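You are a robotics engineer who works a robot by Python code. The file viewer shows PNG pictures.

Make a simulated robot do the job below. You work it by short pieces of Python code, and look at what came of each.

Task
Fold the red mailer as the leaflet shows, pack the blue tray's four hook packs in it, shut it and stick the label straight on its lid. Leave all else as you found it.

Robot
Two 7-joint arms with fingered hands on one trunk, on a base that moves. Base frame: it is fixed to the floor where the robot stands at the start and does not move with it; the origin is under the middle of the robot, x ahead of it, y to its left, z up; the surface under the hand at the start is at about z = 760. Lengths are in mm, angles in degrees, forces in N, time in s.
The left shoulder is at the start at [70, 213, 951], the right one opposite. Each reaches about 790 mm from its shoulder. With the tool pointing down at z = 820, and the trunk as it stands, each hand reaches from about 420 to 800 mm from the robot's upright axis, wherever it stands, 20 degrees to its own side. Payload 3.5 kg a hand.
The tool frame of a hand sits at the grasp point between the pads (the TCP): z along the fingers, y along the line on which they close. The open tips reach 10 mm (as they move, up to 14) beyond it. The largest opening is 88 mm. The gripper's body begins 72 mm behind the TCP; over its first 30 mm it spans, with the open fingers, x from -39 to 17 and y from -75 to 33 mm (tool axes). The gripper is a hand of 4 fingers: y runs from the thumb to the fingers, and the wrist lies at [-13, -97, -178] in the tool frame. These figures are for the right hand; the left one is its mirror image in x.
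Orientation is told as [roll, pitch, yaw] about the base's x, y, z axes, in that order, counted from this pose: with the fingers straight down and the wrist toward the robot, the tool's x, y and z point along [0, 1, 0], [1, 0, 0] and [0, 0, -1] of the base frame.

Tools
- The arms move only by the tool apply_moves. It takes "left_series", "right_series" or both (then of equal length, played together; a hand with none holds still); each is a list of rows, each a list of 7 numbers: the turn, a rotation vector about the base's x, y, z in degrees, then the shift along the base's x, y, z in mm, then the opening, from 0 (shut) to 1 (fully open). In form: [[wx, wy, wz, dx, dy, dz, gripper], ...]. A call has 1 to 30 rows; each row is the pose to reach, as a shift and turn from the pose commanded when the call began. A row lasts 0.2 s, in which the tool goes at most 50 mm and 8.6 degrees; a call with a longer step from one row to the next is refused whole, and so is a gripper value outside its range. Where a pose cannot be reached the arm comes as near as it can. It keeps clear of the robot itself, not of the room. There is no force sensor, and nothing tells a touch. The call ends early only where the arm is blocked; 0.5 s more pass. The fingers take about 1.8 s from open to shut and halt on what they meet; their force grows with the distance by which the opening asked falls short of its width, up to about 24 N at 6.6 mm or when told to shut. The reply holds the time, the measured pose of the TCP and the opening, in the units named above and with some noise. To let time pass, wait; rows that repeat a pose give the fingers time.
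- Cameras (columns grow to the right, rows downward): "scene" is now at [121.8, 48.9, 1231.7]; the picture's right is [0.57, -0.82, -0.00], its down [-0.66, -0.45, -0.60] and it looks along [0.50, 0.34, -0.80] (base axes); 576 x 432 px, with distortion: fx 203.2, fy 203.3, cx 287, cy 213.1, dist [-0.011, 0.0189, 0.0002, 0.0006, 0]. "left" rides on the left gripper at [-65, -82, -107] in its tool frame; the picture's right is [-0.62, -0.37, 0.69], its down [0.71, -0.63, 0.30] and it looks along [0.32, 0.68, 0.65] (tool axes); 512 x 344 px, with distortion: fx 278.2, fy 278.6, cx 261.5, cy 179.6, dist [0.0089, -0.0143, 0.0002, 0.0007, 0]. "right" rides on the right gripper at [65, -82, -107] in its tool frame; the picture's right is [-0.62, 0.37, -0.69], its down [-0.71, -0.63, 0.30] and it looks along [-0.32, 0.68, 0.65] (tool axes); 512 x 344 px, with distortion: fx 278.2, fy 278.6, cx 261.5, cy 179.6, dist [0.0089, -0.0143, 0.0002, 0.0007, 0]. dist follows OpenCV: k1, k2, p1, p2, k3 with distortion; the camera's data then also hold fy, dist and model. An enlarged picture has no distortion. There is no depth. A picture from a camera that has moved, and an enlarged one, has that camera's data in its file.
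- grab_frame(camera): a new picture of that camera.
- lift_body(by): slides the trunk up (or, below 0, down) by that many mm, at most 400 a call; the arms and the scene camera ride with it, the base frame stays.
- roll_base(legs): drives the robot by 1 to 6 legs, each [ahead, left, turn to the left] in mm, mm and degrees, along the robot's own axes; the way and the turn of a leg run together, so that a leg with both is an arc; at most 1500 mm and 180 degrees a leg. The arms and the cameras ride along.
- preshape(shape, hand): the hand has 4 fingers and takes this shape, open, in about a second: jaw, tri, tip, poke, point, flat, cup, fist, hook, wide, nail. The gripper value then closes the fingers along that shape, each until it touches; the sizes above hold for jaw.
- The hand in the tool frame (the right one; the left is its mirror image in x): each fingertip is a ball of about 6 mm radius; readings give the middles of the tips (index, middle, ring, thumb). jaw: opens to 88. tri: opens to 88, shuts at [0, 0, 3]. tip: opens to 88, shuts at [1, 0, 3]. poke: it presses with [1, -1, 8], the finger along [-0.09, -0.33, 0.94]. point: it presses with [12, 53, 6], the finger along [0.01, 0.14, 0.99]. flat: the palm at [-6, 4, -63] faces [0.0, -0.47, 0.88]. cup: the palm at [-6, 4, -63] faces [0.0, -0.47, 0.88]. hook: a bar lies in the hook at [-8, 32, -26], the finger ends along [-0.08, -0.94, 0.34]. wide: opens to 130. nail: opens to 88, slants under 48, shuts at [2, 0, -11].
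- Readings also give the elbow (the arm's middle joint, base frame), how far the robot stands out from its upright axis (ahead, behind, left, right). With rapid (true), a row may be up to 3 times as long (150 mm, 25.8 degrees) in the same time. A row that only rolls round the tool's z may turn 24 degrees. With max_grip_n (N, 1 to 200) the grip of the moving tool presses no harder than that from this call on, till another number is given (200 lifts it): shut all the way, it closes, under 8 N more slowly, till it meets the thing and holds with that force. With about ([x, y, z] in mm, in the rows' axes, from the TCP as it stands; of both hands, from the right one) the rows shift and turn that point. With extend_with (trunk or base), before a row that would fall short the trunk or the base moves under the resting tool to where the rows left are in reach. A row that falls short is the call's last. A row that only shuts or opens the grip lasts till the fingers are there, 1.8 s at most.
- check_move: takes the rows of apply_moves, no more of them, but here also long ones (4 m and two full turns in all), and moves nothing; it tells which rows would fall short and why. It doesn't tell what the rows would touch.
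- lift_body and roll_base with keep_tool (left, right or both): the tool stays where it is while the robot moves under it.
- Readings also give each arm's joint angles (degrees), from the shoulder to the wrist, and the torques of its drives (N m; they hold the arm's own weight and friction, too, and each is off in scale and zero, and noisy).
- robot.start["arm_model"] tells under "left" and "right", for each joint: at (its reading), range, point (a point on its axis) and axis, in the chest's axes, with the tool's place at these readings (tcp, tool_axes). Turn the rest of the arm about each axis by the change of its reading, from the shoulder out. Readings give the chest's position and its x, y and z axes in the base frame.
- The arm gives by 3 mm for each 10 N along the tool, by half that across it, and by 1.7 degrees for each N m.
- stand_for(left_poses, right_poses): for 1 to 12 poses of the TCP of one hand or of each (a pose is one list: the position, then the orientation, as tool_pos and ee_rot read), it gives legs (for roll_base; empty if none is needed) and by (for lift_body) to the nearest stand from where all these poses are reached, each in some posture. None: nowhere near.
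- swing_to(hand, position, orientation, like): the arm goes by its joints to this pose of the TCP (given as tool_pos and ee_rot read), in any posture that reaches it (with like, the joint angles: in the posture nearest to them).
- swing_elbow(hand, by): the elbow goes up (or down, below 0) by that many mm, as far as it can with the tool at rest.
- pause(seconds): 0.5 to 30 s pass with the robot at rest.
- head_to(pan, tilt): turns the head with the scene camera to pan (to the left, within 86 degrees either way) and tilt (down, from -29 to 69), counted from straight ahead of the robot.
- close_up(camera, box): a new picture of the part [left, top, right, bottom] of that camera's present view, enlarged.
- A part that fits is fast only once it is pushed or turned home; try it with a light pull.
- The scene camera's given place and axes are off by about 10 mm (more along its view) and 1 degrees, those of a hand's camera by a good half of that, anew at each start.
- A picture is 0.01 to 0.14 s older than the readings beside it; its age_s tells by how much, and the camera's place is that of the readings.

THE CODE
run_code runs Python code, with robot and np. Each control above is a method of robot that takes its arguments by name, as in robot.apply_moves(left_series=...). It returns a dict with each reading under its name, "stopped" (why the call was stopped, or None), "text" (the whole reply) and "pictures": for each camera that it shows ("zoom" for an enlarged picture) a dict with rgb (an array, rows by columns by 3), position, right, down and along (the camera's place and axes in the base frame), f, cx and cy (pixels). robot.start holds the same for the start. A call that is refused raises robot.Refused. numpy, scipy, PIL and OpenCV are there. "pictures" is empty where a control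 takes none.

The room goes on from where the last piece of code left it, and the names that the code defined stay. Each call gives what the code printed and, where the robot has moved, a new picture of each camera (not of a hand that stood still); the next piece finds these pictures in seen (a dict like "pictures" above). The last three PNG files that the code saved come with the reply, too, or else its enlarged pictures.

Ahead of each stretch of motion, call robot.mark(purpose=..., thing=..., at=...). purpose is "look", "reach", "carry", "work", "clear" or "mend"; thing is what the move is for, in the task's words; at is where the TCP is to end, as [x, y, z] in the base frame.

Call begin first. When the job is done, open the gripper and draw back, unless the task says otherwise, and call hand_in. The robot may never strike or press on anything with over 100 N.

Request:
begin()

```text
The code runs in /workdir/runs/start0.
t: 0.0
left_tool_pos: [395.4, 399.8, 903.6]
left_ee_rot: [-0.1, 0.0, 0.0]
left_width: 87.5
left_shape: jaw
left_fingertips: [[-5.6, 49.3, 1.3], [8.5, 49.9, 3.8], [23.1, 50.5, 0.3], [-0.3, -49.6, 1.0]]
left_joint angles: [168.5, -1.2, -55.7, 122.7, -41.7, -19.5, -27.1]
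left_joint torques: [6.19, -3.79, -0.8, -4.8, -0.38, 0.36, 0.02]
left_elbow: [145.5, 233.3, 1237.3]
right_tool_pos: [559.8, 50.6, 984.1]
right_ee_rot: [-0.1, 0.2, 0.0]
right_width: 87.6
right_shape: jaw
right_fingertips: [[4.4, 49.0, 1.9], [-8.5, 50.4, 2.9], [-23.3, 50.0, 0.0], [0.0, -49.7, 0.9]]
right_joint angles: [151.4, -15.9, 39.7, 67.3, 41.3, -41.6, 1.3]
right_joint torques: [10.63, 6.55, 0.44, -5.97, -0.01, 0.45, 0.05]
right_elbow: [223.2, -116.1, 1185.3]
trunk travel left (down, up): [-514.0, 326.0]
robot x, y, heading: [0.5, 2.4, 0.1]
stands out: [623.0, 265.0, 460.0, 277.0]
chest position: [2.5, 1.0, 951.0]
chest axes: [[1.0, 0.0, -0.0025], [0.0, 1.0, -0.0014], [0.0025, 0.0014, 1.0]]
head pan, tilt: [34.4, 52.9]
at 0 s; pictures: scene, right, left
```

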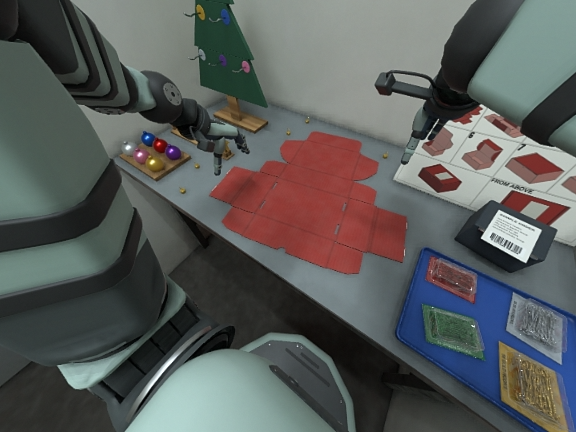

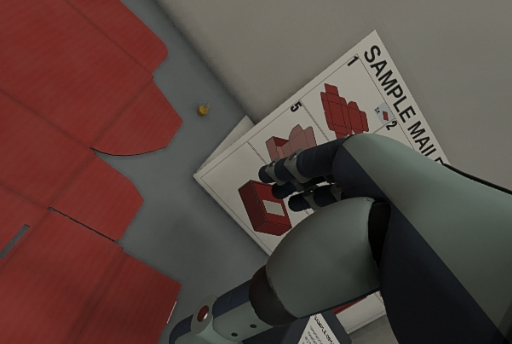

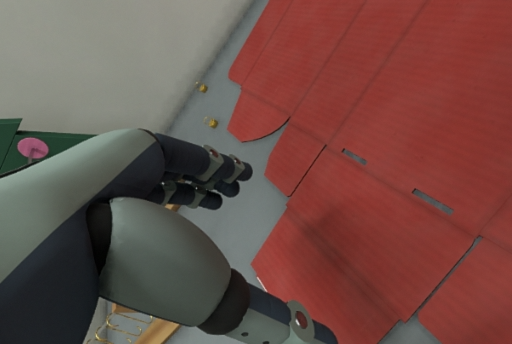

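```python
import json
from PIL import Image
print(robot.start.keys())
for k,v in robot.start.items():
    if k not in('pictures','text'): print(k,v)
for c,p in robot.start['pictures'].items():
    print(c,{k:v for k,v in p.items() if k!='rgb'})
def save(p,name):
    Image.fromarray(p['rgb']).save(name)
r=robot.close_up(camera='scene',box=[190,110,430,290]); save(r['pictures']['zoom'],'a.png'); print({k:v for k,v in r['pictures']['zoom'].items() if k!='rgb'}, r['pictures']['zoom']['rgb'].shape)
r=robot.close_up(camera='scene',box=[384,90,576,234]); save(r['pictures']['zoom'],'b.png')
r=robot.close_up(camera='scene',box=[376,190,576,432]); save(r['pictures']['zoom'],'c.png')
```

```text
dict_keys(['stopped', 'text', 't', 'left_tool_pos', 'left_ee_rot', 'left_width', 'left_shape', 'left_fingertips', 'left_joint angles', 'left_joint torques', 'left_elbow', 'right_tool_pos', 'right_ee_rot', 'right_width', 'right_shape', 'right_fingertips', 'right_joint angles', 'right_joint torques', 'right_elbow', 'trunk travel left (down, up)', 'robot x, y, heading', 'stands out', 'chest position', 'chest axes', 'head pan, tilt', 'pictures', 'arm_model'])
stopped None
t 0.0
left_tool_pos [395.4, 399.8, 903.6]
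left_ee_rot [-0.1, 0.0, 0.0]
left_width 87.5
left_shape jaw
left_fingertips [[-5.6, 49.3, 1.3], [8.5, 49.9, 3.8], [23.1, 50.5, 0.3], [-0.3, -49.6, 1.0]]
left_joint angles [168.5, -1.2, -55.7, 122.7, -41.7, -19.5, -27.1]
left_joint torques [6.19, -3.79, -0.8, -4.8, -0.38, 0.36, 0.02]
left_elbow [145.5, 233.3, 1237.3]
right_tool_pos [559.8, 50.6, 984.1]
right_ee_rot [-0.1, 0.2, 0.0]
right_width 87.6
right_shape jaw
right_fingertips [[4.4, 49.0, 1.9], [-8.5, 50.4, 2.9], [-23.3, 50.0, 0.0], [0.0, -49.7, 0.9]]
right_joint angles [151.4, -15.9, 39.7, 67.3, 41.3, -41.6, 1.3]
right_joint torques [10.63, 6.55, 0.44, -5.97, -0.01, 0.45, 0.05]
right_elbow [223.2, -116.1, 1185.3]
trunk travel left (down, up) [-514.0, 326.0]
robot x, y, heading [0.5, 2.4, 0.1]
stands out [623.0, 265.0, 460.0, 277.0]
chest position [2.5, 1.0, 951.0]
chest axes [[1.0, 0.0, -0.0025], [0.0, 1.0, -0.0014], [0.0025, 0.0014, 1.0]]
head pan, tilt [34.4, 52.9]
arm_model {'left': {'at': [168.53, -1.16, -55.7, 122.71, -41.68, -19.53, -27.13], 'range': [[-66.0, 170.0], [-23.0, 147.0], [-147.0, 147.0], [2.0, 144.0], [-84.0, 84.0], [-115.0, 115.0], [-172.0, 172.0]], 'point': [[67.7, 144.0, 0.5], [67.7, 211.5, 0.6], [85.0, 209.6, 87.4], [141.7, 229.0, 287.2], [235.3, 398.0, 174.8], [293.6, 409.1, 133.6], [326.9, 409.2, 89.8]], 'axis': [[0.0, -1.0, -0.0014], [-0.9805, -0.0003, 0.1965], [-0.1964, 0.0216, -0.9803], [-0.8078, 0.5632, 0.1743], [0.4657, 0.4282, 0.7744], [0.363, -0.8905, 0.2742], [-0.6049, -0.0014, 0.7963]], 'slides': [False, False, False, False, False, False, False], 'tcp': [391.2, 396.9, -43.9], 'tool_axes': [[0.0001, 1.0, 0.0018], [1.0, -0.0001, 0.0039], [0.0039, 0.0018, -1.0]]}, 'right': {'at': [151.39, -15.93, 39.69, 67.31, 41.33, -41.6, 1.35], 'range': [[-66.0, 170.0], [-23.0, 147.0], [-147.0, 147.0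], [2.0, 144.0], [-84.0, 84.0], [-115.0, 115.0], [-172.0, 172.0]], 'point': [[67.7, -146.8, 0.1], [67.7, -214.2, 0.0], [108.2, -190.0, 74.9], [220.1, -115.8, 234.5], [386.1, 33.7, 228.9], [457.0, 34.9, 214.8], [490.2, 35.0, 171.0]], 'axis': [[0.0, -1.0, -0.0014], [0.8791, 0.0007, -0.4767], [0.4584, 0.2733, 0.8457], [-0.6621, 0.7398, 0.1197], [-0.1942, -0.0151, -0.9808], [0.0191, -0.9998, 0.0116], [0.6045, 0.0024, -0.7966]], 'slides': [False, False, False, False, False, False, False], 'tcp': [554.5, 48.0, 37.3], 'tool_axes': [[-0.0004, 1.0, 0.0026], [1.0, 0.0004, 0.0034], [0.0034, 0.0027, -1.0]]}}
scene {'position': array([ 121.8,   48.9, 1231.7]), 'right': array([ 5.652e-01, -8.249e-01, -2.000e-04]), 'down': array([-0.6592, -0.4515, -0.6014]), 'along': array([ 0.496 ,  0.3401, -0.799 ]), 'f': 203.2, 'cx': 287.0, 'cy': 213.1, 'fy': 203.3, 'dist': array([-0.011 ,  0.0189,  0.0002,  0.0006,  0.    ]), 'model': 'radial', 'age_s': 0.052}
right {'position': array([ 478.2,  115.4, 1091.3]), 'right': array([ 0.3694, -0.6205,  0.6918]), 'down': array([-0.6313, -0.7138, -0.3031]), 'along': array([ 0.682 , -0.3247, -0.6554]), 'f': 278.2, 'cx': 261.5, 'cy': 179.6, 'fy': 278.6, 'dist': array([ 0.0089, -0.0143,  0.0002,  0.0007,  0.    ]), 'model': 'radial', 'age_s': 0.034}
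left {'position': array([ 315.5,  335. , 1011.6]), 'right': array([-0.3685, -0.6202, -0.6926]), 'down': array([-0.6304,  0.7142, -0.3042]), 'along': array([ 0.6833,  0.3244, -0.6541]), 'f': 278.2, 'cx': 261.5, 'cy': 179.6, 'fy': 278.6, 'dist': array([ 0.0089, -0.0143,  0.0002,  0.0007,  0.    ]), 'model': 'radial', 'age_s': 0.025}
{'position': array([ 121.8,   48.9, 1231.7]), 'right': array([ 5.652e-01, -8.249e-01, -2.000e-04]), 'down': array([-0.6592, -0.4515, -0.6014]), 'along': array([ 0.496 ,  0.3401, -0.799 ]), 'f': 487.3, 'cx': 233.2, 'cy': 248.9, 'age_s': 0.052} (435, 576, 3)
at 0 s; pictures: a.png, b.png, c.png
```

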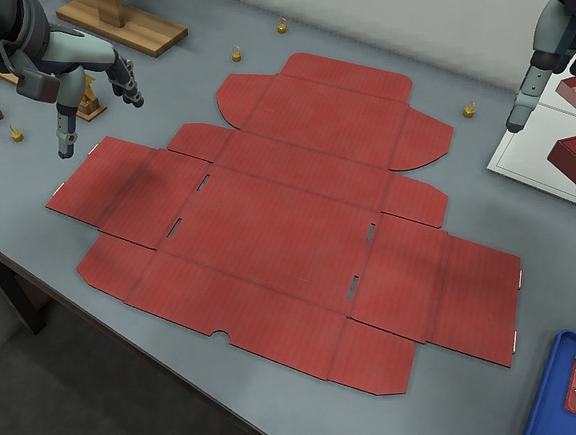

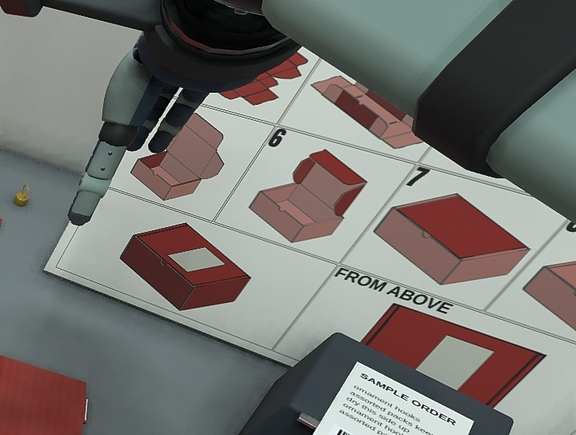

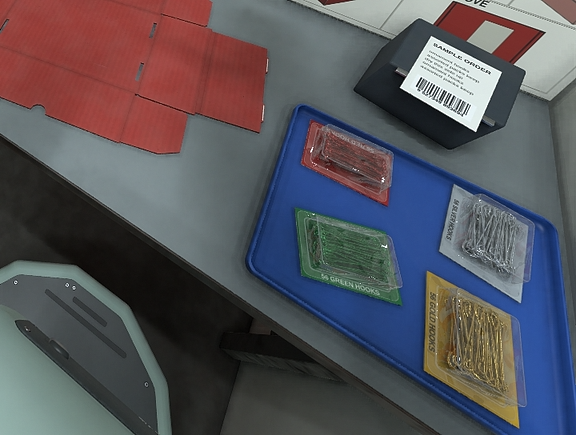

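```python
r=robot.close_up(camera='right',box=[230,20,450,170]); save(r['pictures']['zoom'],'a.png')
r=robot.close_up(camera='scene',box=[440,90,576,200]); save(r['pictures']['zoom'],'b.png')
r=robot.close_up(camera='scene',box=[480,160,576,232]); save(r['pictures']['zoom'],'c.png')
```

```text
at 0 s; pictures: a.png, b.png, c.png
```

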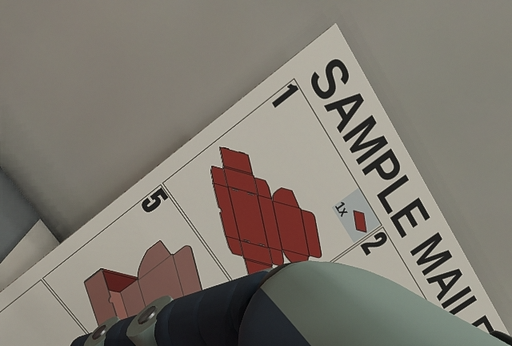

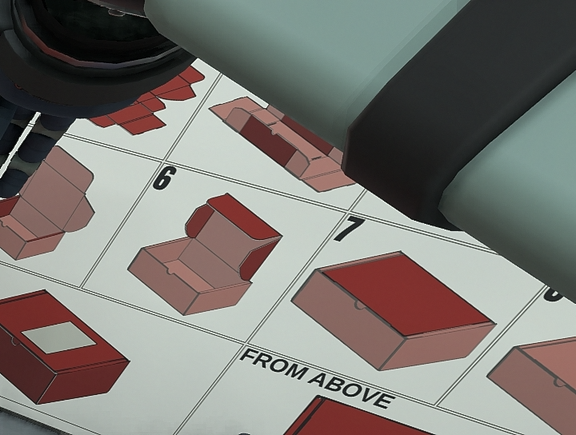

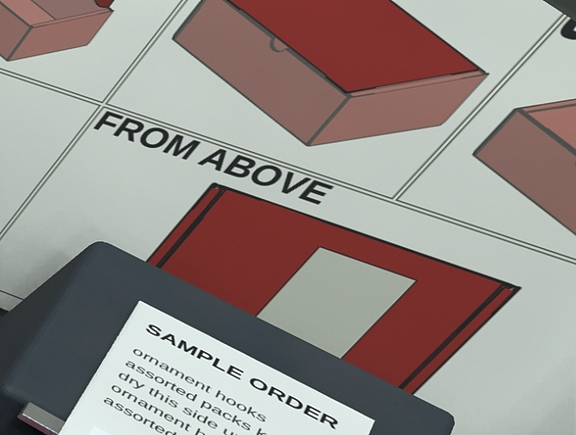

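```python
import cv2
from PIL import ImageDraw
from scipy.spatial.transform import Rotation as Rot
def proj(p,P):
    P=np.atleast_2d(np.array(P,float))
    d=P-np.array(p['position'])
    x=d@np.array(p['right']); y=d@np.array(p['down']); z=d@np.array(p['along'])
    x=x/z;y=y/z
    if 'dist' in p and p['dist'] is not None:
        k1,k2,p1,p2,k3=p['dist']; r2=x*x+y*y
        rad=1+k1*r2+k2*r2*r2+k3*r2**3
        x,y=x*rad+2*p1*x*y+p2*(r2+2*x*x), y*rad+p1*(r2+2*y*y)+2*p2*x*y
    u=p['f']*x+p['cx']; v=p.get('fy',p['f'])*y+p['cy']
    u=np.where(z>1,u,-1e4)
    return np.stack([u,v],-1)
def ray(p,uv):
    u,v=uv
    x=(u-p['cx'])/p['f']; y=(v-p['cy'])/p.get('fy',p['f'])
    if 'dist' in p and p['dist'] is not None:
        xy=cv2.undistortPoints(np.array([[[x,y]]],float),np.eye(3),np.array(p['dist'],float))[0,0]; x,y=xy
    d=x*np.array(p['right'])+y*np.array(p['down'])+np.array(p['along'])
    return np.array(p['position'],float),d/np.linalg.norm(d)
def back(p,uv,z=760):
    o,d=ray(p,uv); return o+d*(z-o[2])/d[2]
def tri(obs):
    A=np.zeros((3,3));b=np.zeros(3)
    for p,uv in obs:
        o,d=ray(p,uv);M=np.eye(3)-np.outer(d,d);A+=M;b+=M@o
    X=np.linalg.solve(A,b)
    return X,[float(np.linalg.norm(np.cross(X-ray(p,uv)[0],ray(p,uv)[1]))) for p,uv in obs]
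def ortho(p,x0,x1,y0,y1,z=760,s=2,name=None,grid=50):
    # picture: up = +x, left = +y
    xs=x1-(np.arange(int((x1-x0)*s))+.5)/s; ys=y1-(np.arange(int((y1-y0)*s))+.5)/s
    X,Y=np.meshgrid(xs,ys,indexing='ij')
    P=np.stack([X,Y,np.full_like(X,z)],-1).reshape(-1,3)
    uv=proj(p,P).reshape(len(xs),len(ys),2).astype(np.float32)
    im=cv2.remap(p['rgb'],uv[...,0],uv[...,1],cv2.INTER_CUBIC)
    I=Image.fromarray(im)
    if grid:
        D=ImageDraw.Draw(I)
        for x in range(int(np.ceil(x0/grid)*grid),int(x1),grid):
            D.line([(0,(x1-x)*s),(12,(x1-x)*s)],fill=(255,255,0)); D.text((14,(x1-x)*s-5),str(x),fill=(255,255,0))
            for y in range(int(np.ceil(y0/grid)*grid),int(y1),grid):
                c=((y1-y)*s,(x1-x)*s); D.line([(c[0]-3,c[1]),(c[0]+3,c[1])],fill=(255,255,0));D.line([(c[0],c[1]-3),(c[0],c[1]+3)],fill=(255,255,0))
        for y in range(int(np.ceil(y0/grid)*grid),int(y1),grid):
            D.text(((y1-y)*s-8,2),str(y),fill=(255,255,0))
    if name: I.save(name)
    return I
S0=robot.start['pictures']
z1=robot.close_up(camera='scene',box=[190,110,430,290])['pictures']['zoom']
ortho(z1,250,720,-50,520,z=761,s=2,name='a.png')
ortho(S0['scene'],150,800,-600,800,z=761,s=1,name='b.png',grid=100)
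ortho(S0['left'],250,720,-50,520,z=761,s=2,name='c.png')
```

```text
at 0 s; pictures: a.png, b.png, c.png
```

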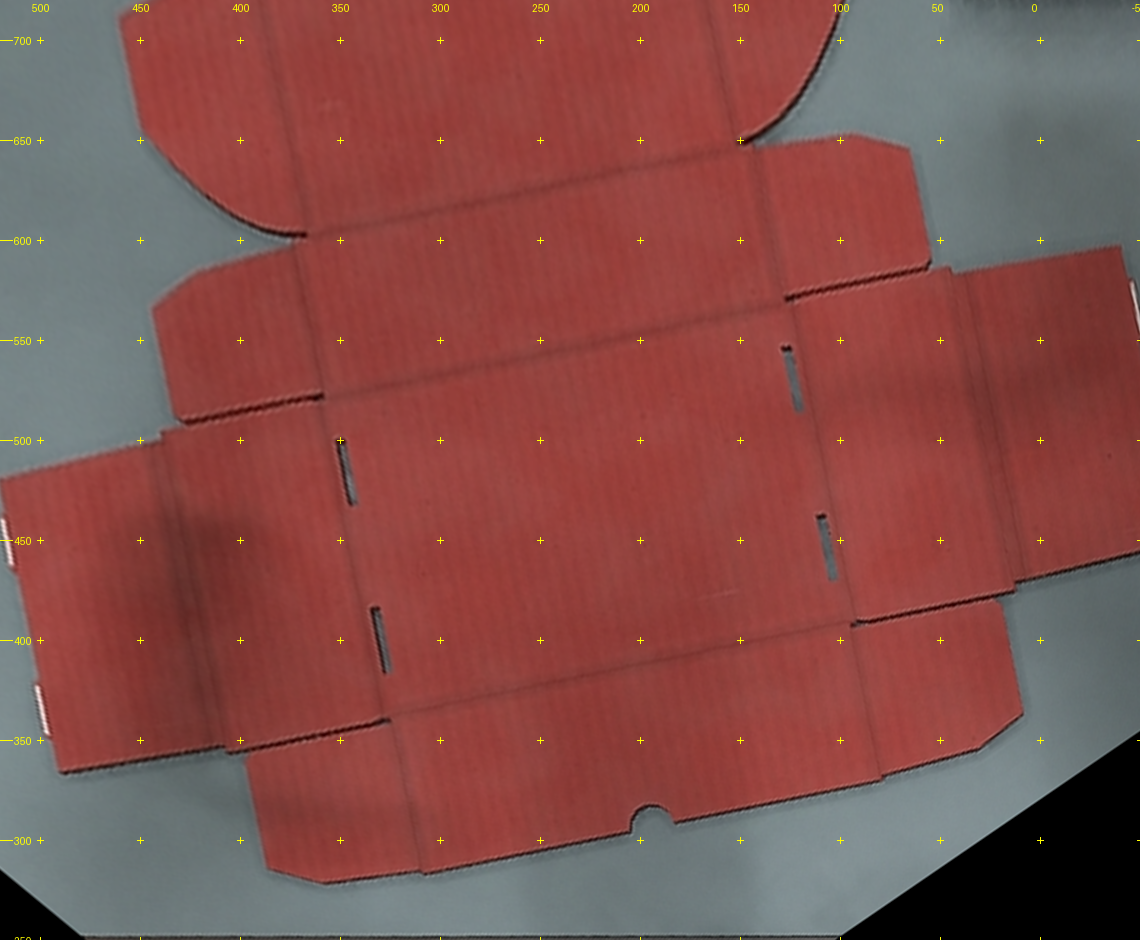

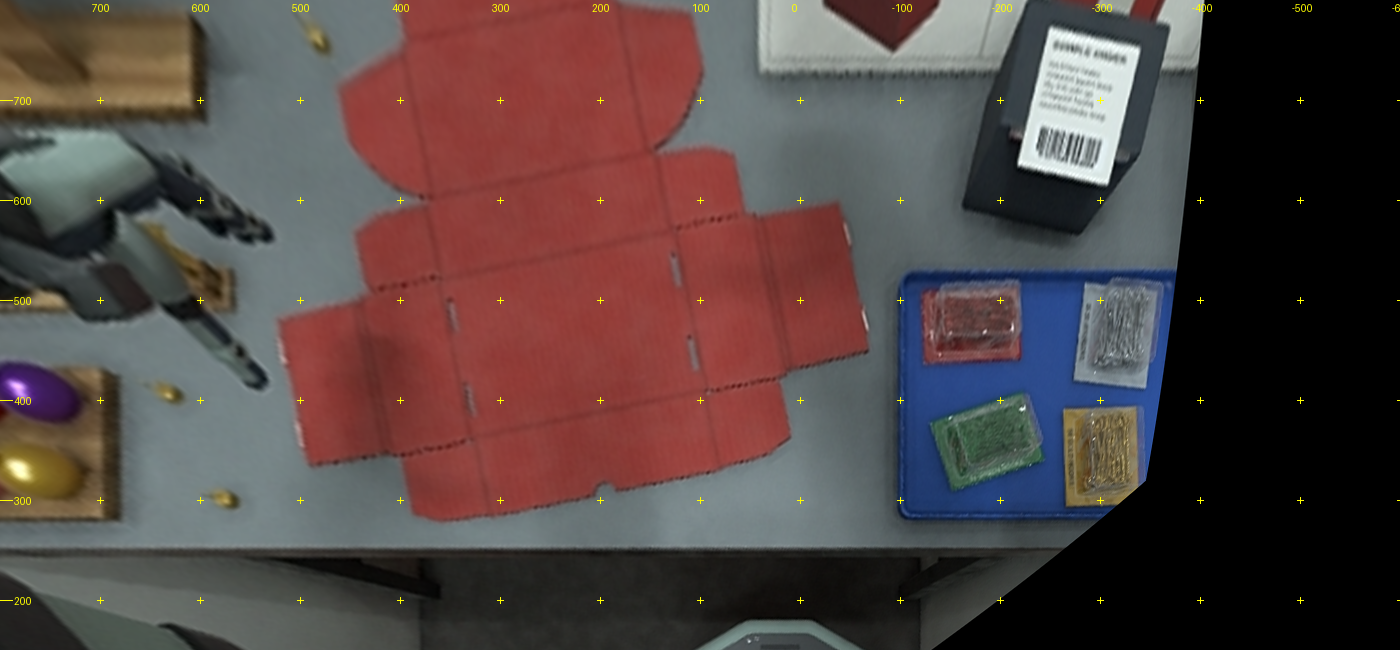

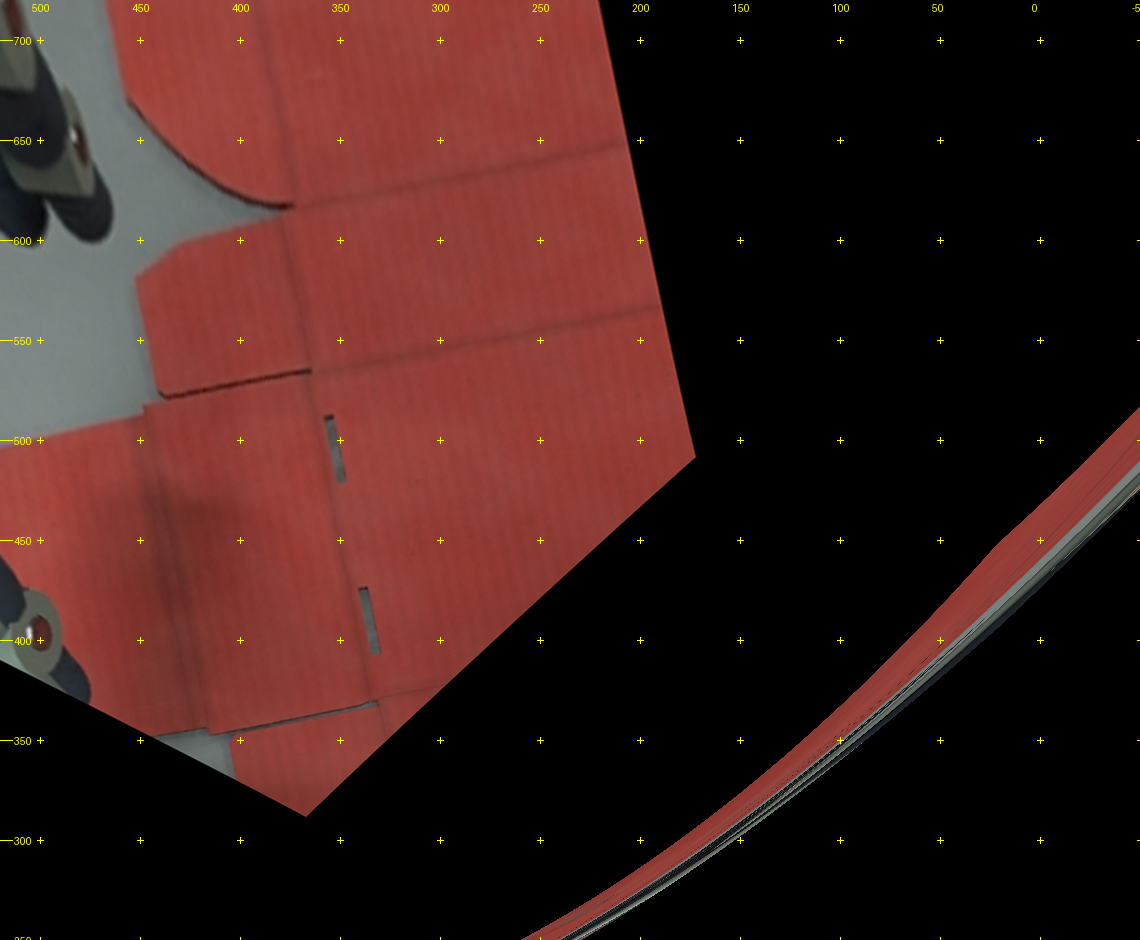

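```python
def zoom(cam,box,name=None):
    r=robot.close_up(camera=cam,box=[float(b) for b in box]); p=r['pictures']['zoom']
    if name: save(p,name)
    return p
za=zoom('scene',[320,195,416,283],'a.png')
zb=zoom('scene',[200,150,296,255],'b.png')
zc=zoom('scene',[272,120,392,210],'c.png')
```

```text
at 0 s; pictures: a.png, b.png, c.png
```

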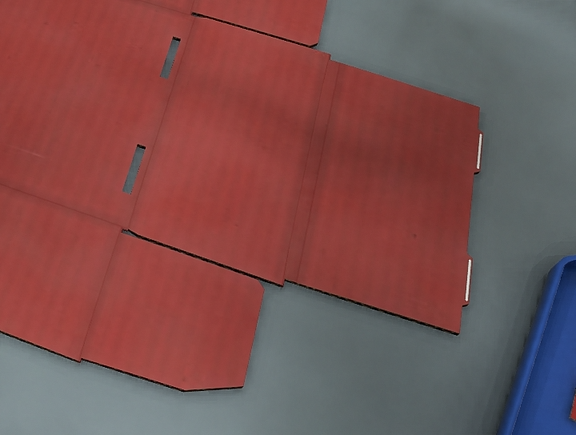

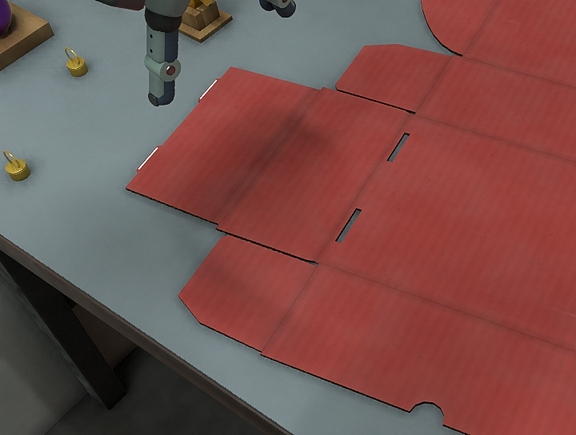

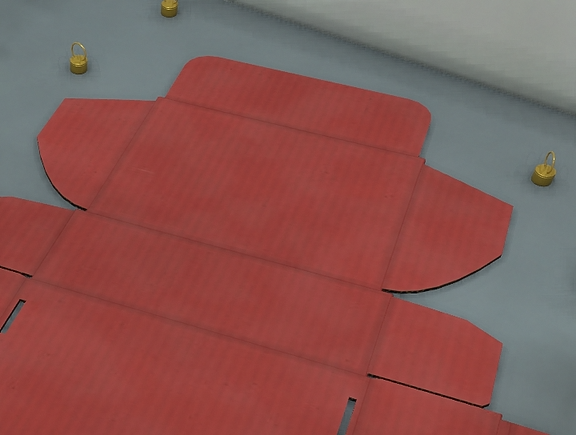

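```python
AM=robot.start['arm_model']
R0=np.array([[0,1,0],[1,0,0],[0,0,-1]],float).T  # columns: tool x,y,z in base
def rpy2R(rpy): return Rot.from_euler('xyz',rpy,degrees=True).as_matrix()@R0
def R2rpy(R): return Rot.from_matrix(R@R0.T).as_euler('xyz',degrees=True)
def fk(h,q,full=False):
    m=AM[h]; R=np.eye(3); t=np.zeros(3); pts=[];axs=[]
    for i in range(7):
        a=np.array(m['axis'][i]);a=a/np.linalg.norm(a); p=np.array(m['point'][i])
        pts.append(R@p+t); axs.append(R@a)
        Ri=Rot.from_rotvec(a*np.radians(q[i]-m['at'][i])).as_matrix()
        t=R@(p-Ri@p)+t; R=R@Ri
    P=R@np.array(m['tcp'])+t; T=R@np.array(m['tool_axes']).T
    return (P,T,np.array(pts),np.array(axs)) if full else (P,T)
st=robot.start
for h in('left','right'):
    P,T,pts,axs=fk(h,st[h+'_joint angles'],True)
    C=np.array(st['chest axes']).T; c=np.array(st['chest position'])
    print(h,C@P+c,R2rpy(C@T),(C@pts.T).T+c)
print(robot.stand_for(left_poses=[[380,350,780,0,0,11],[600,380,780,0,0,11],[420,520,780,0,0,11]],right_poses=[[380,100,780,0,0,11],[620,130,780,0,0,11],[520,-60,780,0,0,11]]))
```

```text
left [393.75227062 397.81839034 905.64218417] [ 0.05364549 -0.09115209  0.00121226] [[  70.20125     145.0007      951.12915   ]
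 [  70.20150288  212.50084     951.13464999]
 [  87.76367688  210.66056895 1037.8836381 ]
 [ 145.07042889  230.19575721 1237.49816371]
 [ 238.37012084  399.11563544 1124.72721321]
 [ 296.56057604  410.15975078 1083.35719517]
 [ 329.7594557   410.22599576 1039.48017715]]
right [557.12721771  49.07854148 987.10523908] [ 0.08494962 -0.06583421  0.08501012] [[  70.20025    -145.79986     951.13627   ]
 [  70.20000098 -213.2         951.13063   ]
 [ 110.8802893  -188.93971134 1025.91376216]
 [ 223.16680686 -114.61387526 1185.18452023]
 [ 389.17297364   34.86167277 1179.10067603]
 [ 460.04078689   36.0803182  1164.84018465]
 [ 493.14211656   36.16515044 1120.96527782]]
{'stopped': None, 'text': 'legs: [[75.0, 0.0, 0.0], [0.0, 0.0, 15.0]]\nby: -100.0', 'legs': [[75.0, 0.0, 0.0], [0.0, 0.0, 15.0]], 'by': -100.0, 'pictures': {}}
at 0 s; pictures: scene
```

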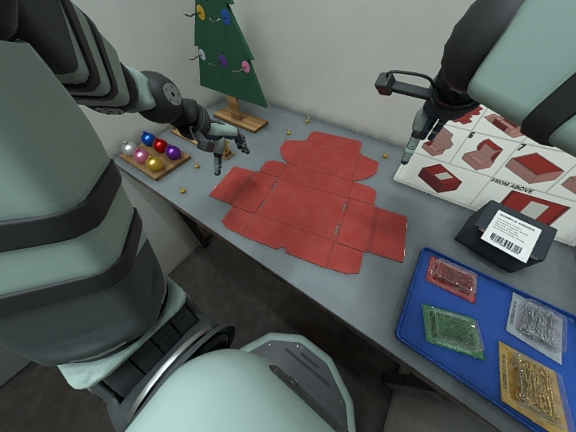

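```python
def ik(h,P,R,q0,chest=(2.5,1,951),yaw=0,iters=80,wn=0.02,qn=None):
    C=Rot.from_euler('z',yaw,degrees=True).as_matrix()
    Pc=C.T@(np.array(P,float)-np.array(chest)); Rc=C.T@R
    rg=np.array(AM[h]['range']); q=np.array(q0,float)
    for it in range(iters):
        p,T,pts,axs=fk(h,q,True)
        e=np.r_[Pc-p,200*Rot.from_matrix(Rc@T.T).as_rotvec()]
        if np.linalg.norm(e)<0.2: break
        J=np.r_[np.cross(axs,p-pts).T,200*axs.T]*np.pi/180
        free=np.ones(7,bool)
        for k in range(3):
            Jf=J*free
            dq=Jf.T@np.linalg.solve(Jf@Jf.T+0.05*np.eye(6),e)
            bad=((q<=rg[:,0]+1)&(dq<0))|((q>=rg[:,1]-1)&(dq>0))
            if not bad.any(): break
            free&=~bad
        m=np.abs(dq).max()
        if m>15:dq*=15/m
        q=np.clip(q+dq,rg[:,0]+1,rg[:,1]-1)
    return q,np.linalg.norm(e),C@pts[3]+np.array(chest)
rng=np.random.default_rng(0)
def iks(h,P,R,n=8,**k):
    out=[]
    rg=np.array(AM[h]['range'])
    for i in range(n):
        q0=np.array([rng.uniform(0,160),rng.uniform(0,80),rng.uniform(-80,80),rng.uniform(40,120),0,rng.uniform(-40,40),rng.uniform(-60,60)])
        q,e,el=ik(h,P,R,q0,iters=40,**k)
        if e<1: out.append((float(np.min(np.minimum(q-rg[:,0],rg[:,1]-q))),q.round(),el.round()))
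    out.sort(key=lambda t:-t[0]); return out
import time
t0=time.time()
for zc in(951,1100,1200,1270):
    print('chest',zc)
    for P,rpy in[([330,-100,770],[0,0,0]),([460,-60,770],[0,0,0]),([460,-60,770],[0,0,90]),([460,-290,770],[0,0,90]),([620,-200,770],[0,0,90]),([620,-200,770],[0,0,0]),([720,-200,770],[0,-30,0]),([460,-120,850],[60,0,0]),([460,-120,850],[0,-45,90])]:
        o=iks('right',P,rpy2R(rpy),n=5,chest=(0,0,zc))
        print(P,rpy,len(o),o[0] if o else None)
print(time.time()-t0)
```

```text
chest 951
[330, -100, 770] [0, 0, 0] 0 None
[460, -60, 770] [0, 0, 0] 5 (5.5806748749732265, array([116.,  19.,  74., 120.,  78.,  18.,  10.]), array([ 329., -285., 1072.]))
[460, -60, 770] [0, 0, 90] 2 (28.073679075597617, array([138.,   5.,   8., 102., -33., -30., -69.]), array([ 286., -237., 1150.]))
[460, -290, 770] [0, 0, 90] 3 (35.703221099071186, array([ 134.,   53.,   32.,   93.,   38.,  -53., -129.]), array([ 221., -441., 1066.]))
[620, -200, 770] [0, 0, 90] 4 (39.29606855290823, array([ 107.,   20.,   35.,   41.,    8.,  -74., -104.]), array([ 345., -300., 1012.]))
[620, -200, 770] [0, 0, 0] 5 (39.96239705406762, array([130.,  18.,  26.,  89.,  28.,  -4., -19.]), array([ 302., -295., 1114.]))
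[720, -200, 770] [0, -30, 0] 5 (50.75853736555001, array([111.,  28.,  43.,  81.,  15.,  30., -40.]), array([ 328., -334., 1028.]))
[460, -120, 850] [60, 0, 0] 4 (14.771875510021403, array([ 92.,  76.,  89., 129.,  24.,   3., -16.]), array([ 167., -493.,  954.]))
[460, -120, 850] [0, -45, 90] 3 (44.32205970253543, array([117.,  55.,  38., 100., -30., -50., -84.]), array([ 240., -447., 1014.]))
chest 1100
[330, -100, 770] [0, 0, 0] 5 (2.3560552135054706, array([113., -16.,  37., 142.,  68.,  46.,  64.]), array([ 334., -118., 1187.]))
[460, -60, 770] [0, 0, 0] 5 (23.50957276216595, array([113.,   1.,  40., 114.,  47.,  32.,  17.]), array([ 348., -199., 1195.]))
[460, -60, 770] [0, 0, 90] 3 (48.12668434450434, array([ 103.,   27.,   45.,   96.,   14.,  -20., -104.]), array([ 337., -331., 1141.]))
[460, -290, 770] [0, 0, 90] 5 (54.194981882539096, array([ 116.,   34.,   -1.,   86.,  -26.,  -42., -105.]), array([ 300., -380., 1181.]))
[620, -200, 770] [0, 0, 90] 4 (11.18687318268348, array([  81.,   11.,   40.,   13.,   10.,  -76., -115.]), array([ 353., -254., 1031.]))
[620, -200, 770] [0, 0, 0] 5 (48.79744227833005, array([103.,  26.,  43.,  81.,  30.,  14., -33.]), array([ 340., -325., 1139.]))
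[720, -200, 770] [0, -30, 0] 5 (53.9903344409711, array([ 73.,  31.,  74.,  64.,  -3.,  33., -78.]), array([ 321., -342., 1014.]))
[460, -120, 850] [60, 0, 0] 4 (26.679059552291463, array([114.,  39.,   5., 117., -48.,  11., -23.]), array([ 289., -400., 1166.]))
[460, -120, 850] [0, -45, 90] 4 (52.04691912044936, array([ 89.,  51.,  47.,  87., -32., -52., -99.]), array([ 270., -429., 1075.]))
chest 1200
[330, -100, 770] [0, 0, 0] 5 (19.53299507931807, array([ 39.,  39.,  96., 124.,  55.,  83., -41.]), array([ 225., -377., 1009.]))
[460, -60, 770] [0, 0, 0] 5 (35.0983713510802, array([84., 13., 54., 99., 49., 48., -8.]), array([ 357., -259., 1152.]))
[460, -60, 770] [0, 0, 90] 3 (36.59182928396165, array([ 94.,  14.,  25.,  82., -11., -19., -97.]), array([ 358., -272., 1194.]))
[460, -290, 770] [0, 0, 90] 4 (56.25240741381313, array([  94.,   38.,   17.,   73.,  -15.,  -42., -116.]), array([ 306., -391., 1189.]))
[620, -200, 770] [0, 0, 90] 0 None
[620, -200, 770] [0, 0, 0] 5 (49.23013763245535, array([ 81.,  26.,  57.,  66.,  26.,  19., -49.]), array([ 337., -323., 1141.]))
[720, -200, 770] [0, -30, 0] 5 (32.52011842661564, array([ 68.,  13.,  42.,  35., -10.,  25., -47.]), array([ 330., -259., 1069.]))
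[460, -120, 850] [60, 0, 0] 4 (41.50607788475649, array([ 83.,  50.,  33., 102., -38.,   4., -35.]), array([ 266., -429., 1150.]))
[460, -120, 850] [0, -45, 90] 4 (36.53999207741626, array([ 69.,  40.,  50.,  66., -47., -56., -94.]), array([ 285., -388., 1097.]))
chest 1270
[330, -100, 770] [0, 0, 0] 4 (32.28721526594843, array([ 65.,  25.,  49., 112.,  25.,  74., -29.]), array([ 311., -318., 1137.]))
[460, -60, 770] [0, 0, 0] 5 (31.68389365670373, array([ 76.,   9.,  46.,  87.,  34.,  48., -16.]), array([ 349., -238., 1181.]))
[460, -60, 770] [0, 0, 90] 3 (28.308234027957905, array([ 82.,   5.,  14.,  66., -25., -19., -89.]), array([ 356., -234., 1202.]))
[460, -290, 770] [0, 0, 90] 5 (32.569666635500795, array([ 73.,  27.,   1.,  44., -51., -37., -87.]), array([ 312., -346., 1167.]))
[620, -200, 770] [0, 0, 90] 0 None
[620, -200, 770] [0, 0, 0] 5 (41.15660469987171, array([ 71.,  18.,  52.,  49.,  17.,  13., -49.]), array([ 334., -284., 1160.]))
[720, -200, 770] [0, -30, 0] 0 None
[460, -120, 850] [60, 0, 0] 5 (41.80687938738388, array([ 67.,  44.,  40.,  87., -42.,  -0., -34.]), array([ 268., -404., 1161.]))
[460, -120, 850] [0, -45, 90] 4 (30.90246115120471, array([ 50.,  29.,  66.,  37., -53., -70., -89.]), array([ 267., -333., 1085.]))
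0.8284447193145752
at 0 s; pictures: none, as the robot has not moved
```

```python
robot.mark(purpose='look',thing='leaflet',at=[560,50,1204])
r=robot.lift_body(by=220)
r=robot.head_to(pan=-12,tilt=42)
print(r['text'])
```

```text
t: 4.8
left_tool_pos: [396.3, 400.2, 1123.0]
left_ee_rot: [-0.1, 0.0, 0.0]
left_width: 87.5
left_shape: jaw
left_fingertips: [[-5.6, 49.3, 1.3], [8.5, 49.9, 3.8], [23.1, 50.5, 0.3], [-0.3, -49.6, 1.0]]
left_joint angles: [168.7, -1.3, -55.7, 122.5, -41.7, -20.0, -26.9]
left_joint torques: [6.23, -3.61, -0.57, -5.1, -0.39, 0.35, 0.03]
left_elbow: [139.9, 228.7, 1453.3]
right_tool_pos: [559.4, 52.0, 1203.9]
right_ee_rot: [-0.2, 0.2, 0.0]
right_width: 87.6
right_shape: jaw
right_fingertips: [[4.4, 49.0, 1.9], [-8.5, 50.4, 2.9], [-23.3, 50.0, 0.0], [0.0, -49.7, 0.9]]
right_joint angles: [151.6, -16.1, 39.5, 67.1, 41.1, -42.1, 1.4]
right_joint torques: [10.54, 6.27, 0.28, -6.27, 0.02, 0.43, 0.03]
right_elbow: [221.9, -113.2, 1402.3]
trunk travel left (down, up): [-734.0, 106.0]
robot x, y, heading: [0.5, 2.4, 0.1]
stands out: [623.0, 265.0, 461.0, 277.0]
chest position: [4.0, 1.7, 1169.1]
chest axes: [[1.0, 0.0, -0.0025], [0.0, 1.0, -0.0014], [0.0025, 0.0014, 1.0]]
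head pan, tilt: [-12.1, 41.9]
at 5 s; pictures: scene, right, left
```

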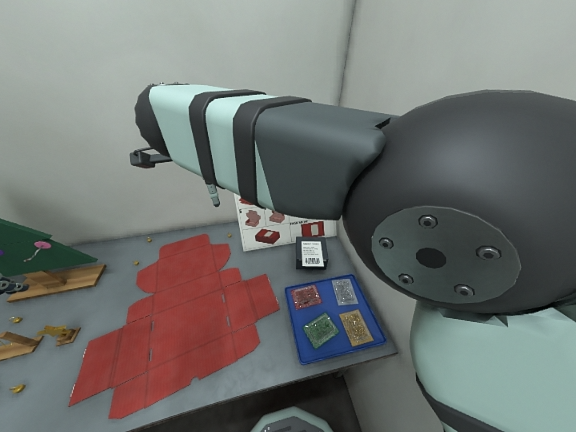

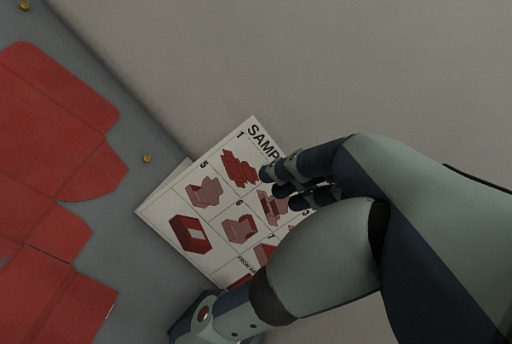

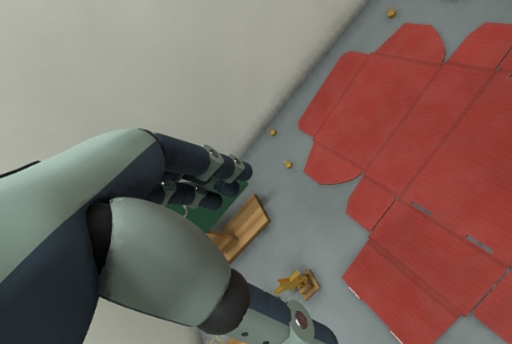

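```python
V={}
V['s0']=z1; V['l0']=S0['left']; V['r0']=S0['right']
V['s1']=zoom('scene',[60,225,290,425])
V['l1']=zoom('left',[280,0,512,344])
V['r1']=zoom('right',[0,20,200,344])
zoom('right',[190,130,330,280],'a.png')
ortho(V['s1'],250,900,-100,560,z=761,s=1.6,name='b.png')
ortho(V['l1'],250,900,-100,560,z=761,s=1.6,name='c.png')
for k in V: print(k,V[k]['rgb'].shape,V[k]['f'])
```

```text
s0 (435, 576, 3) 487.3
l0 (344, 512, 3) 278.2
r0 (344, 512, 3) 278.2
s1 (435, 576, 3) 446.9
l1 (346, 512, 3) 277.4
r1 (346, 512, 3) 293.4
at 5 s; pictures: a.png, b.png, c.png
```

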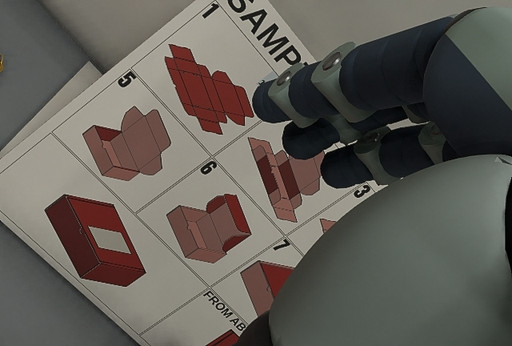

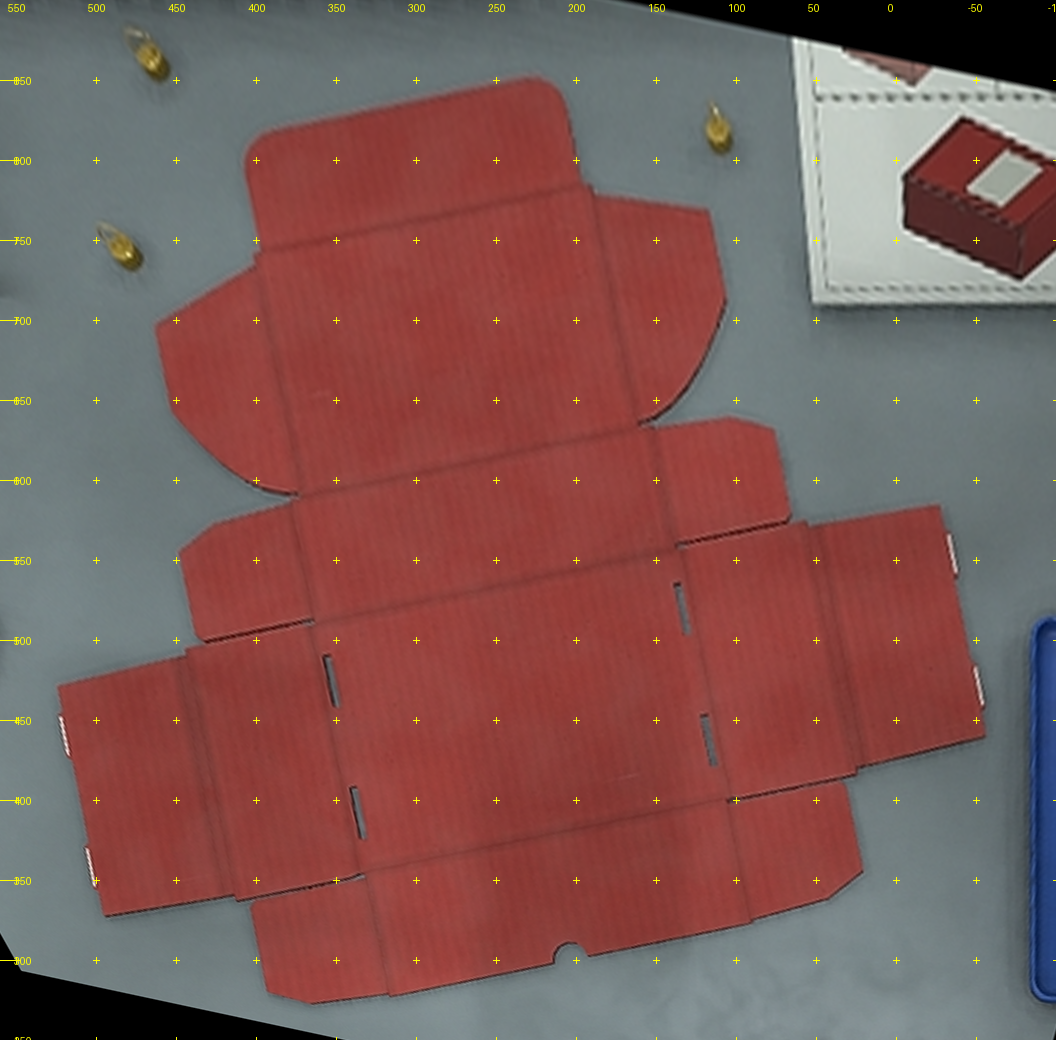

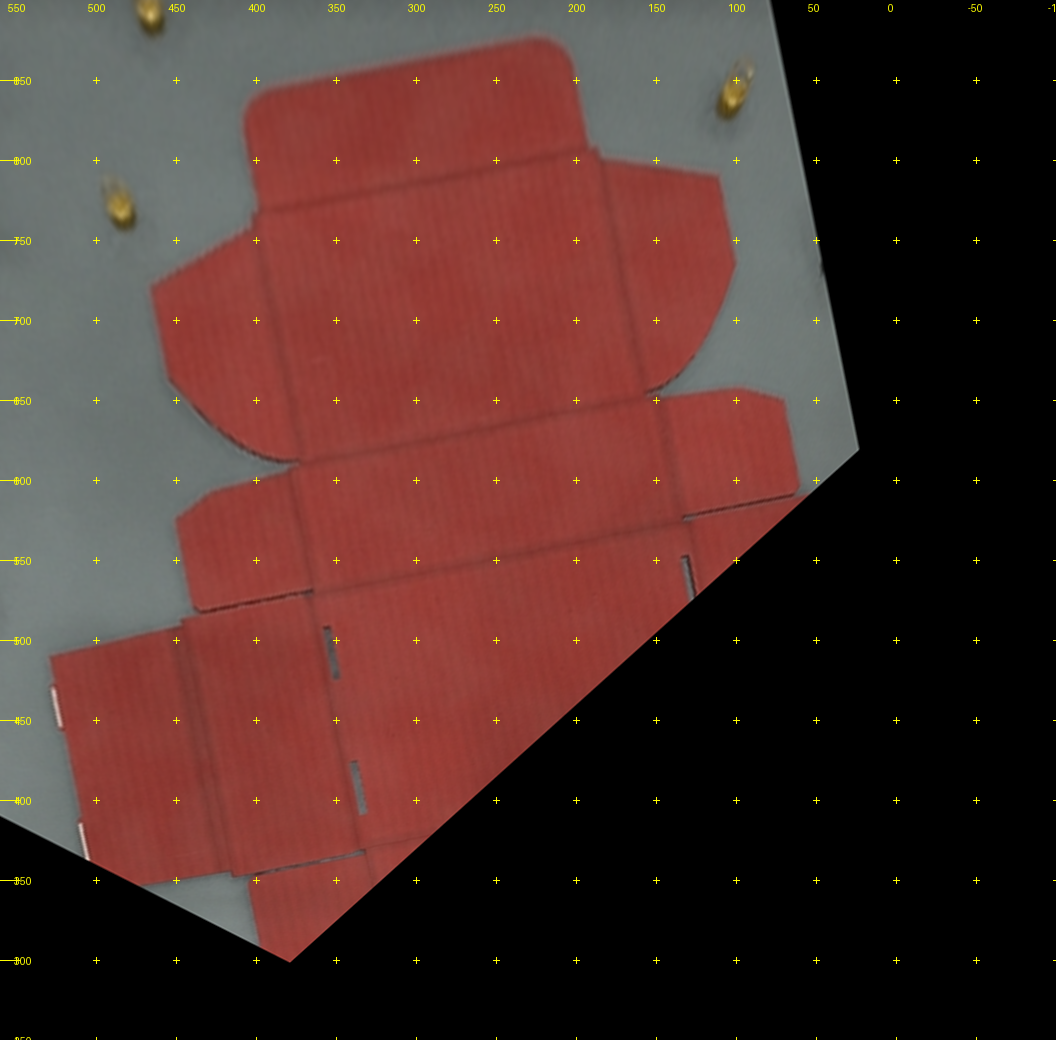

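```python
robot.mark(purpose='reach',thing='red mailer',at=[540,295,1204])
r=robot.roll_base(legs=[[10,133,11.5]])
print(r['text'])
```

```text
t: 6.8
left_tool_pos: [304.4, 605.9, 1123.4]
left_ee_rot: [-0.1, 0.2, 11.6]
left_width: 87.5
left_shape: jaw
left_fingertips: [[-5.6, 49.3, 1.3], [8.5, 49.9, 3.8], [23.1, 50.5, 0.3], [-0.3, -49.6, 1.0]]
left_joint angles: [168.7, -1.4, -55.7, 122.6, -41.7, -20.0, -26.8]
left_joint torques: [6.62, -4.24, -0.61, -4.6, -0.35, 0.4, 0.07]
left_elbow: [90.3, 388.4, 1456.2]
right_tool_pos: [534.3, 297.1, 1204.5]
right_ee_rot: [0.0, 0.1, 11.5]
right_width: 87.6
right_shape: jaw
right_fingertips: [[4.4, 49.0, 1.9], [-8.5, 50.4, 2.9], [-23.3, 50.0, 0.0], [0.0, -49.7, 0.9]]
right_joint angles: [151.6, -16.0, 39.4, 67.1, 41.1, -42.1, 1.3]
right_joint torques: [10.93, 7.05, 0.33, -6.13, -0.04, 0.47, 0.02]
right_elbow: [238.2, 71.0, 1402.0]
trunk travel left (down, up): [-732.0, 108.0]
robot x, y, heading: [-3.6, 139.3, 11.5]
stands out: [624.0, 265.0, 460.0, 277.0]
chest position: [-1.7, 138.0, 1168.6]
chest axes: [[0.9797, 0.2007, -0.0026], [-0.2007, 0.9797, -0.0014], [0.0022, 0.0019, 1.0]]
head pan, tilt: [-12.1, 41.9]
at 7 s; pictures: scene, right, left
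```

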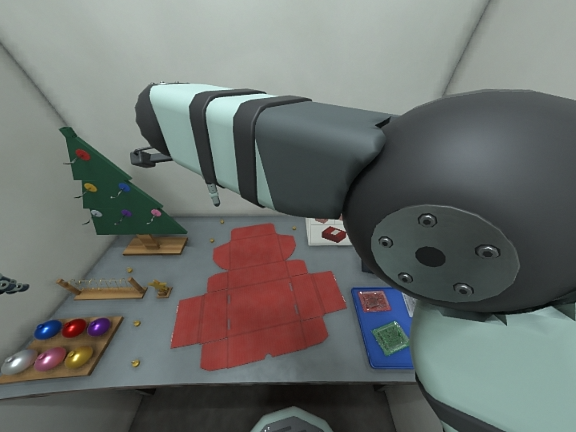

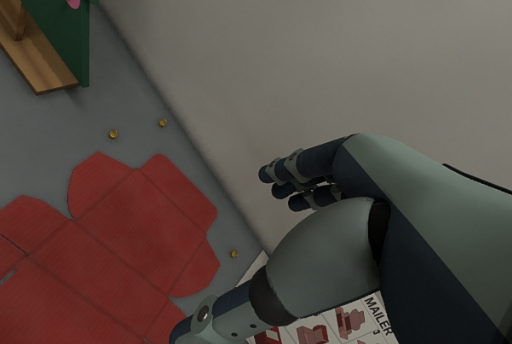

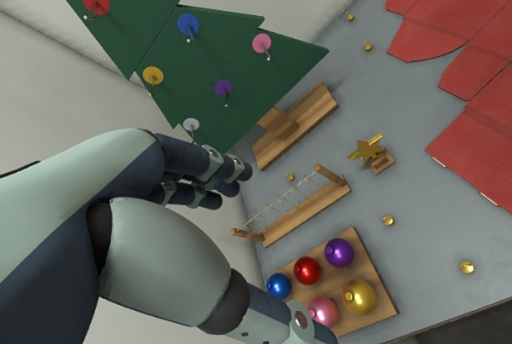

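```python
from scipy.spatial.transform import Slerp
YAW=11.5; ORG=np.array([468.,229.,760.])
def RW(): return Rot.from_euler('z',YAW,degrees=True).as_matrix()
def W(u,v=None,w=None):
    p=np.array(u,float) if v is None else np.array([u,v,w],float)
    return ORG+p@RW().T
def toW(P): return (np.array(P,float)-ORG)@RW()
def WR(roll=0,pitch=0,yaw=0): return RW()@rpy2R([roll,pitch,yaw])
CMD={}; LAST={}
def meas(h,r=None):
    r=r or LAST['r']; return np.array(r[h+'_tool_pos'],float),rpy2R(r[h+'_ee_rot'])
def sync(r,hs=('left','right')):
    LAST['r']=r
    for h in hs:
        P,R=meas(h,r); g=CMD[h][2] if h in CMD else 1.0
        CMD[h]=[P,R,g]
sync(r)
def status(r=None):
    r=r or LAST['r']
    print('t',r['t'],'stopped',r['stopped'],'chest',r['chest position'])
    for h in('left','right'):
        P,R=meas(h,r)
        print(h,'W',toW(P).round(1),'rpy',R2rpy(RW().T@R).round(1),'err',((P-CMD[h][0])@RW()).round(1),np.degrees(RW().T@Rot.from_matrix(R@CMD[h][1].T).as_rotvec()).round(1),'w',r[h+'_width'],r[h+'_shape'],'\n   q',r[h+'_joint angles'],'tq',r[h+'_joint torques'],'\n   tips',r[h+'_fingertips'],'elb',r[h+'_elbow'])
def path(h,wps,ns):
    # wps: list of (P,R,g), None = keep; ns rows for each
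    P0,R0_,g0=CMD[h]; out=[]
    for (P,R,g),n in zip(wps,ns):
        P=P0 if P is None else np.array(P,float); R=R0_ if R is None else R; g=g0 if g is None else g
        rv=Rot.from_matrix(R@R0_.T).as_rotvec()
        for i in range(1,n+1):
            s=i/n; out.append((P0+(P-P0)*s,Rot.from_rotvec(rv*s).as_matrix()@R0_,g0+(g-g0)*s))
        P0,R0_,g0=P,R,g
    return out
def rows(h,poses):
    P0,R0_,_=CMD[h]
    return [[*map(float,np.degrees(Rot.from_matrix(R@R0_.T).as_rotvec())),*map(float,P-P0),float(np.clip(g,0,1))] for P,R,g in poses]
def play(L=None,Rr=None,check=False,quiet=False,**kw):
    n=len(L if L is not None else Rr)
    if L is not None and Rr is not None: assert len(L)==len(Rr),(len(L),len(Rr))
    if check:
        a={}; k=int(np.ceil(n/30)); idx=list(range(n-1,-1,-k))[::-1]
        if L is not None:a['left_series']=rows('left',[L[i] for i in idx])
        if Rr is not None:a['right_series']=rows('right',[Rr[i] for i in idx])
        r=robot.check_move(**a); print(r['text']); return r
    for i in range(0,n,30):
        a={}
        if L is not None:a['left_series']=rows('left',L[i:i+30])
        if Rr is not None:a['right_series']=rows('right',Rr[i:i+30])
        r=robot.apply_moves(**a,**kw); LAST['r']=r
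        if L is not None: CMD['left']=list(L[i:i+30][-1])
        if Rr is not None: CMD['right']=list(Rr[i:i+30][-1])
        if r['stopped']:
            print('STOPPED',r['text']); status(r); raise RuntimeError('stopped: '+str(r['stopped']))
    if not quiet: status(r)
    return r
def nrows(h,P,R,v=40,w=7.5,frm=None):
    P0,R0_=(frm or CMD[h])[:2]
    P=P0 if P is None else P; R=R0_ if R is None else R
    return max(1,int(np.ceil(max(np.linalg.norm(P-P0)/v,np.degrees(np.linalg.norm(Rot.from_matrix(R@R0_.T).as_rotvec()))/w))))
def plan(Lw=None,Rw=None,v=40,w=7.5):
    # waypoint lists of equal length; v may be a list (mm a row)
    m=len(Lw or Rw); vs=v if isinstance(v,(list,tuple)) else [v]*m
    ns=[1]*m
    for h,ws in(('left',Lw),('right',Rw)):
        if not ws: continue
        cur=CMD[h][:2]
        for i,(P,R,g) in enumerate(ws):
            ns[i]=max(ns[i],nrows(h,P,R,vs[i],w,cur)); cur=[cur[0] if P is None else P,cur[1] if R is None else R]
    return (path('left',Lw,ns) if Lw else None),(path('right',Rw,ns) if Rw else None)
def go(Lw=None,Rw=None,v=40,w=7.5,**kw):
    L,Rr=plan(Lw,Rw,v,w); return play(L,Rr,**kw)
Lw=[(W(-10,110,130),WR(0,0,-30),1)]; Rw=[(W(-90,-90,130),WR(0,0,0),1)]
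go(Lw,Rw,check=True)
```

```text
every row is in reach
left fingertips at the last pose, as now bent (base frame): [[480.0, 314.0, 889.0], [485.0, 327.0, 888.0], [490.0, 340.0, 891.0], [388.0, 350.0, 890.0]]
right fingertips at the last pose, as now bent (base frame): [[444.0, 137.0, 889.0], [447.0, 123.0, 888.0], [450.0, 110.0, 891.0], [348.0, 112.0, 890.0]]
at 7 s; pictures: scene
```

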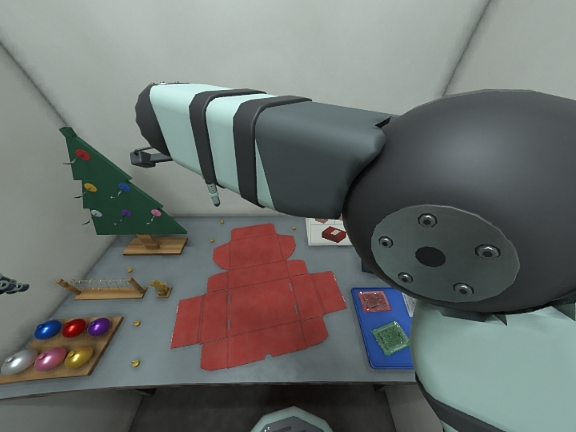

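```python
robot.mark(purpose='reach',thing='red mailer',at=list(W(-90,-90,130)))
go(Lw,Rw)
```

```text
t 9.4 stopped None chest [-0.6, 137.4, 1168.2]
left W [-12.9 110.3 133. ] rpy [  0.1   0.  -29.9] err [-2.9  0.3  3. ] [ 0.1 -0.   0.1] w 87.5 jaw 
   q [133.9, -9.3, -1.6, 122.0, -22.3, 22.8, -24.2] tq [11.72, 1.18, -0.15, -2.52, -0.42, 0.36, 0.03] 
   tips [[-5.6, 49.3, 1.3], [8.5, 49.9, 3.8], [23.1, 50.5, 0.3], [-0.3, -49.6, 1.0]] elb [258.4, 361.7, 1351.9]
right W [-88.2 -89.1 132.7] rpy [0.1 0.  0. ] err [1.8 0.9 2.7] [ 0.1 -0.   0. ] w 87.6 jaw 
   q [132.8, -8.0, 34.1, 137.5, 40.6, 33.1, 36.8] tq [9.59, 2.39, 1.3, -1.13, 0.48, 0.22, -0.04] 
   tips [[4.4, 49.0, 1.9], [-8.5, 50.4, 2.9], [-23.3, 50.0, 0.0], [0.0, -49.7, 0.9]] elb [320.2, 41.9, 1349.1]
at 9 s; pictures: scene, right, left
```

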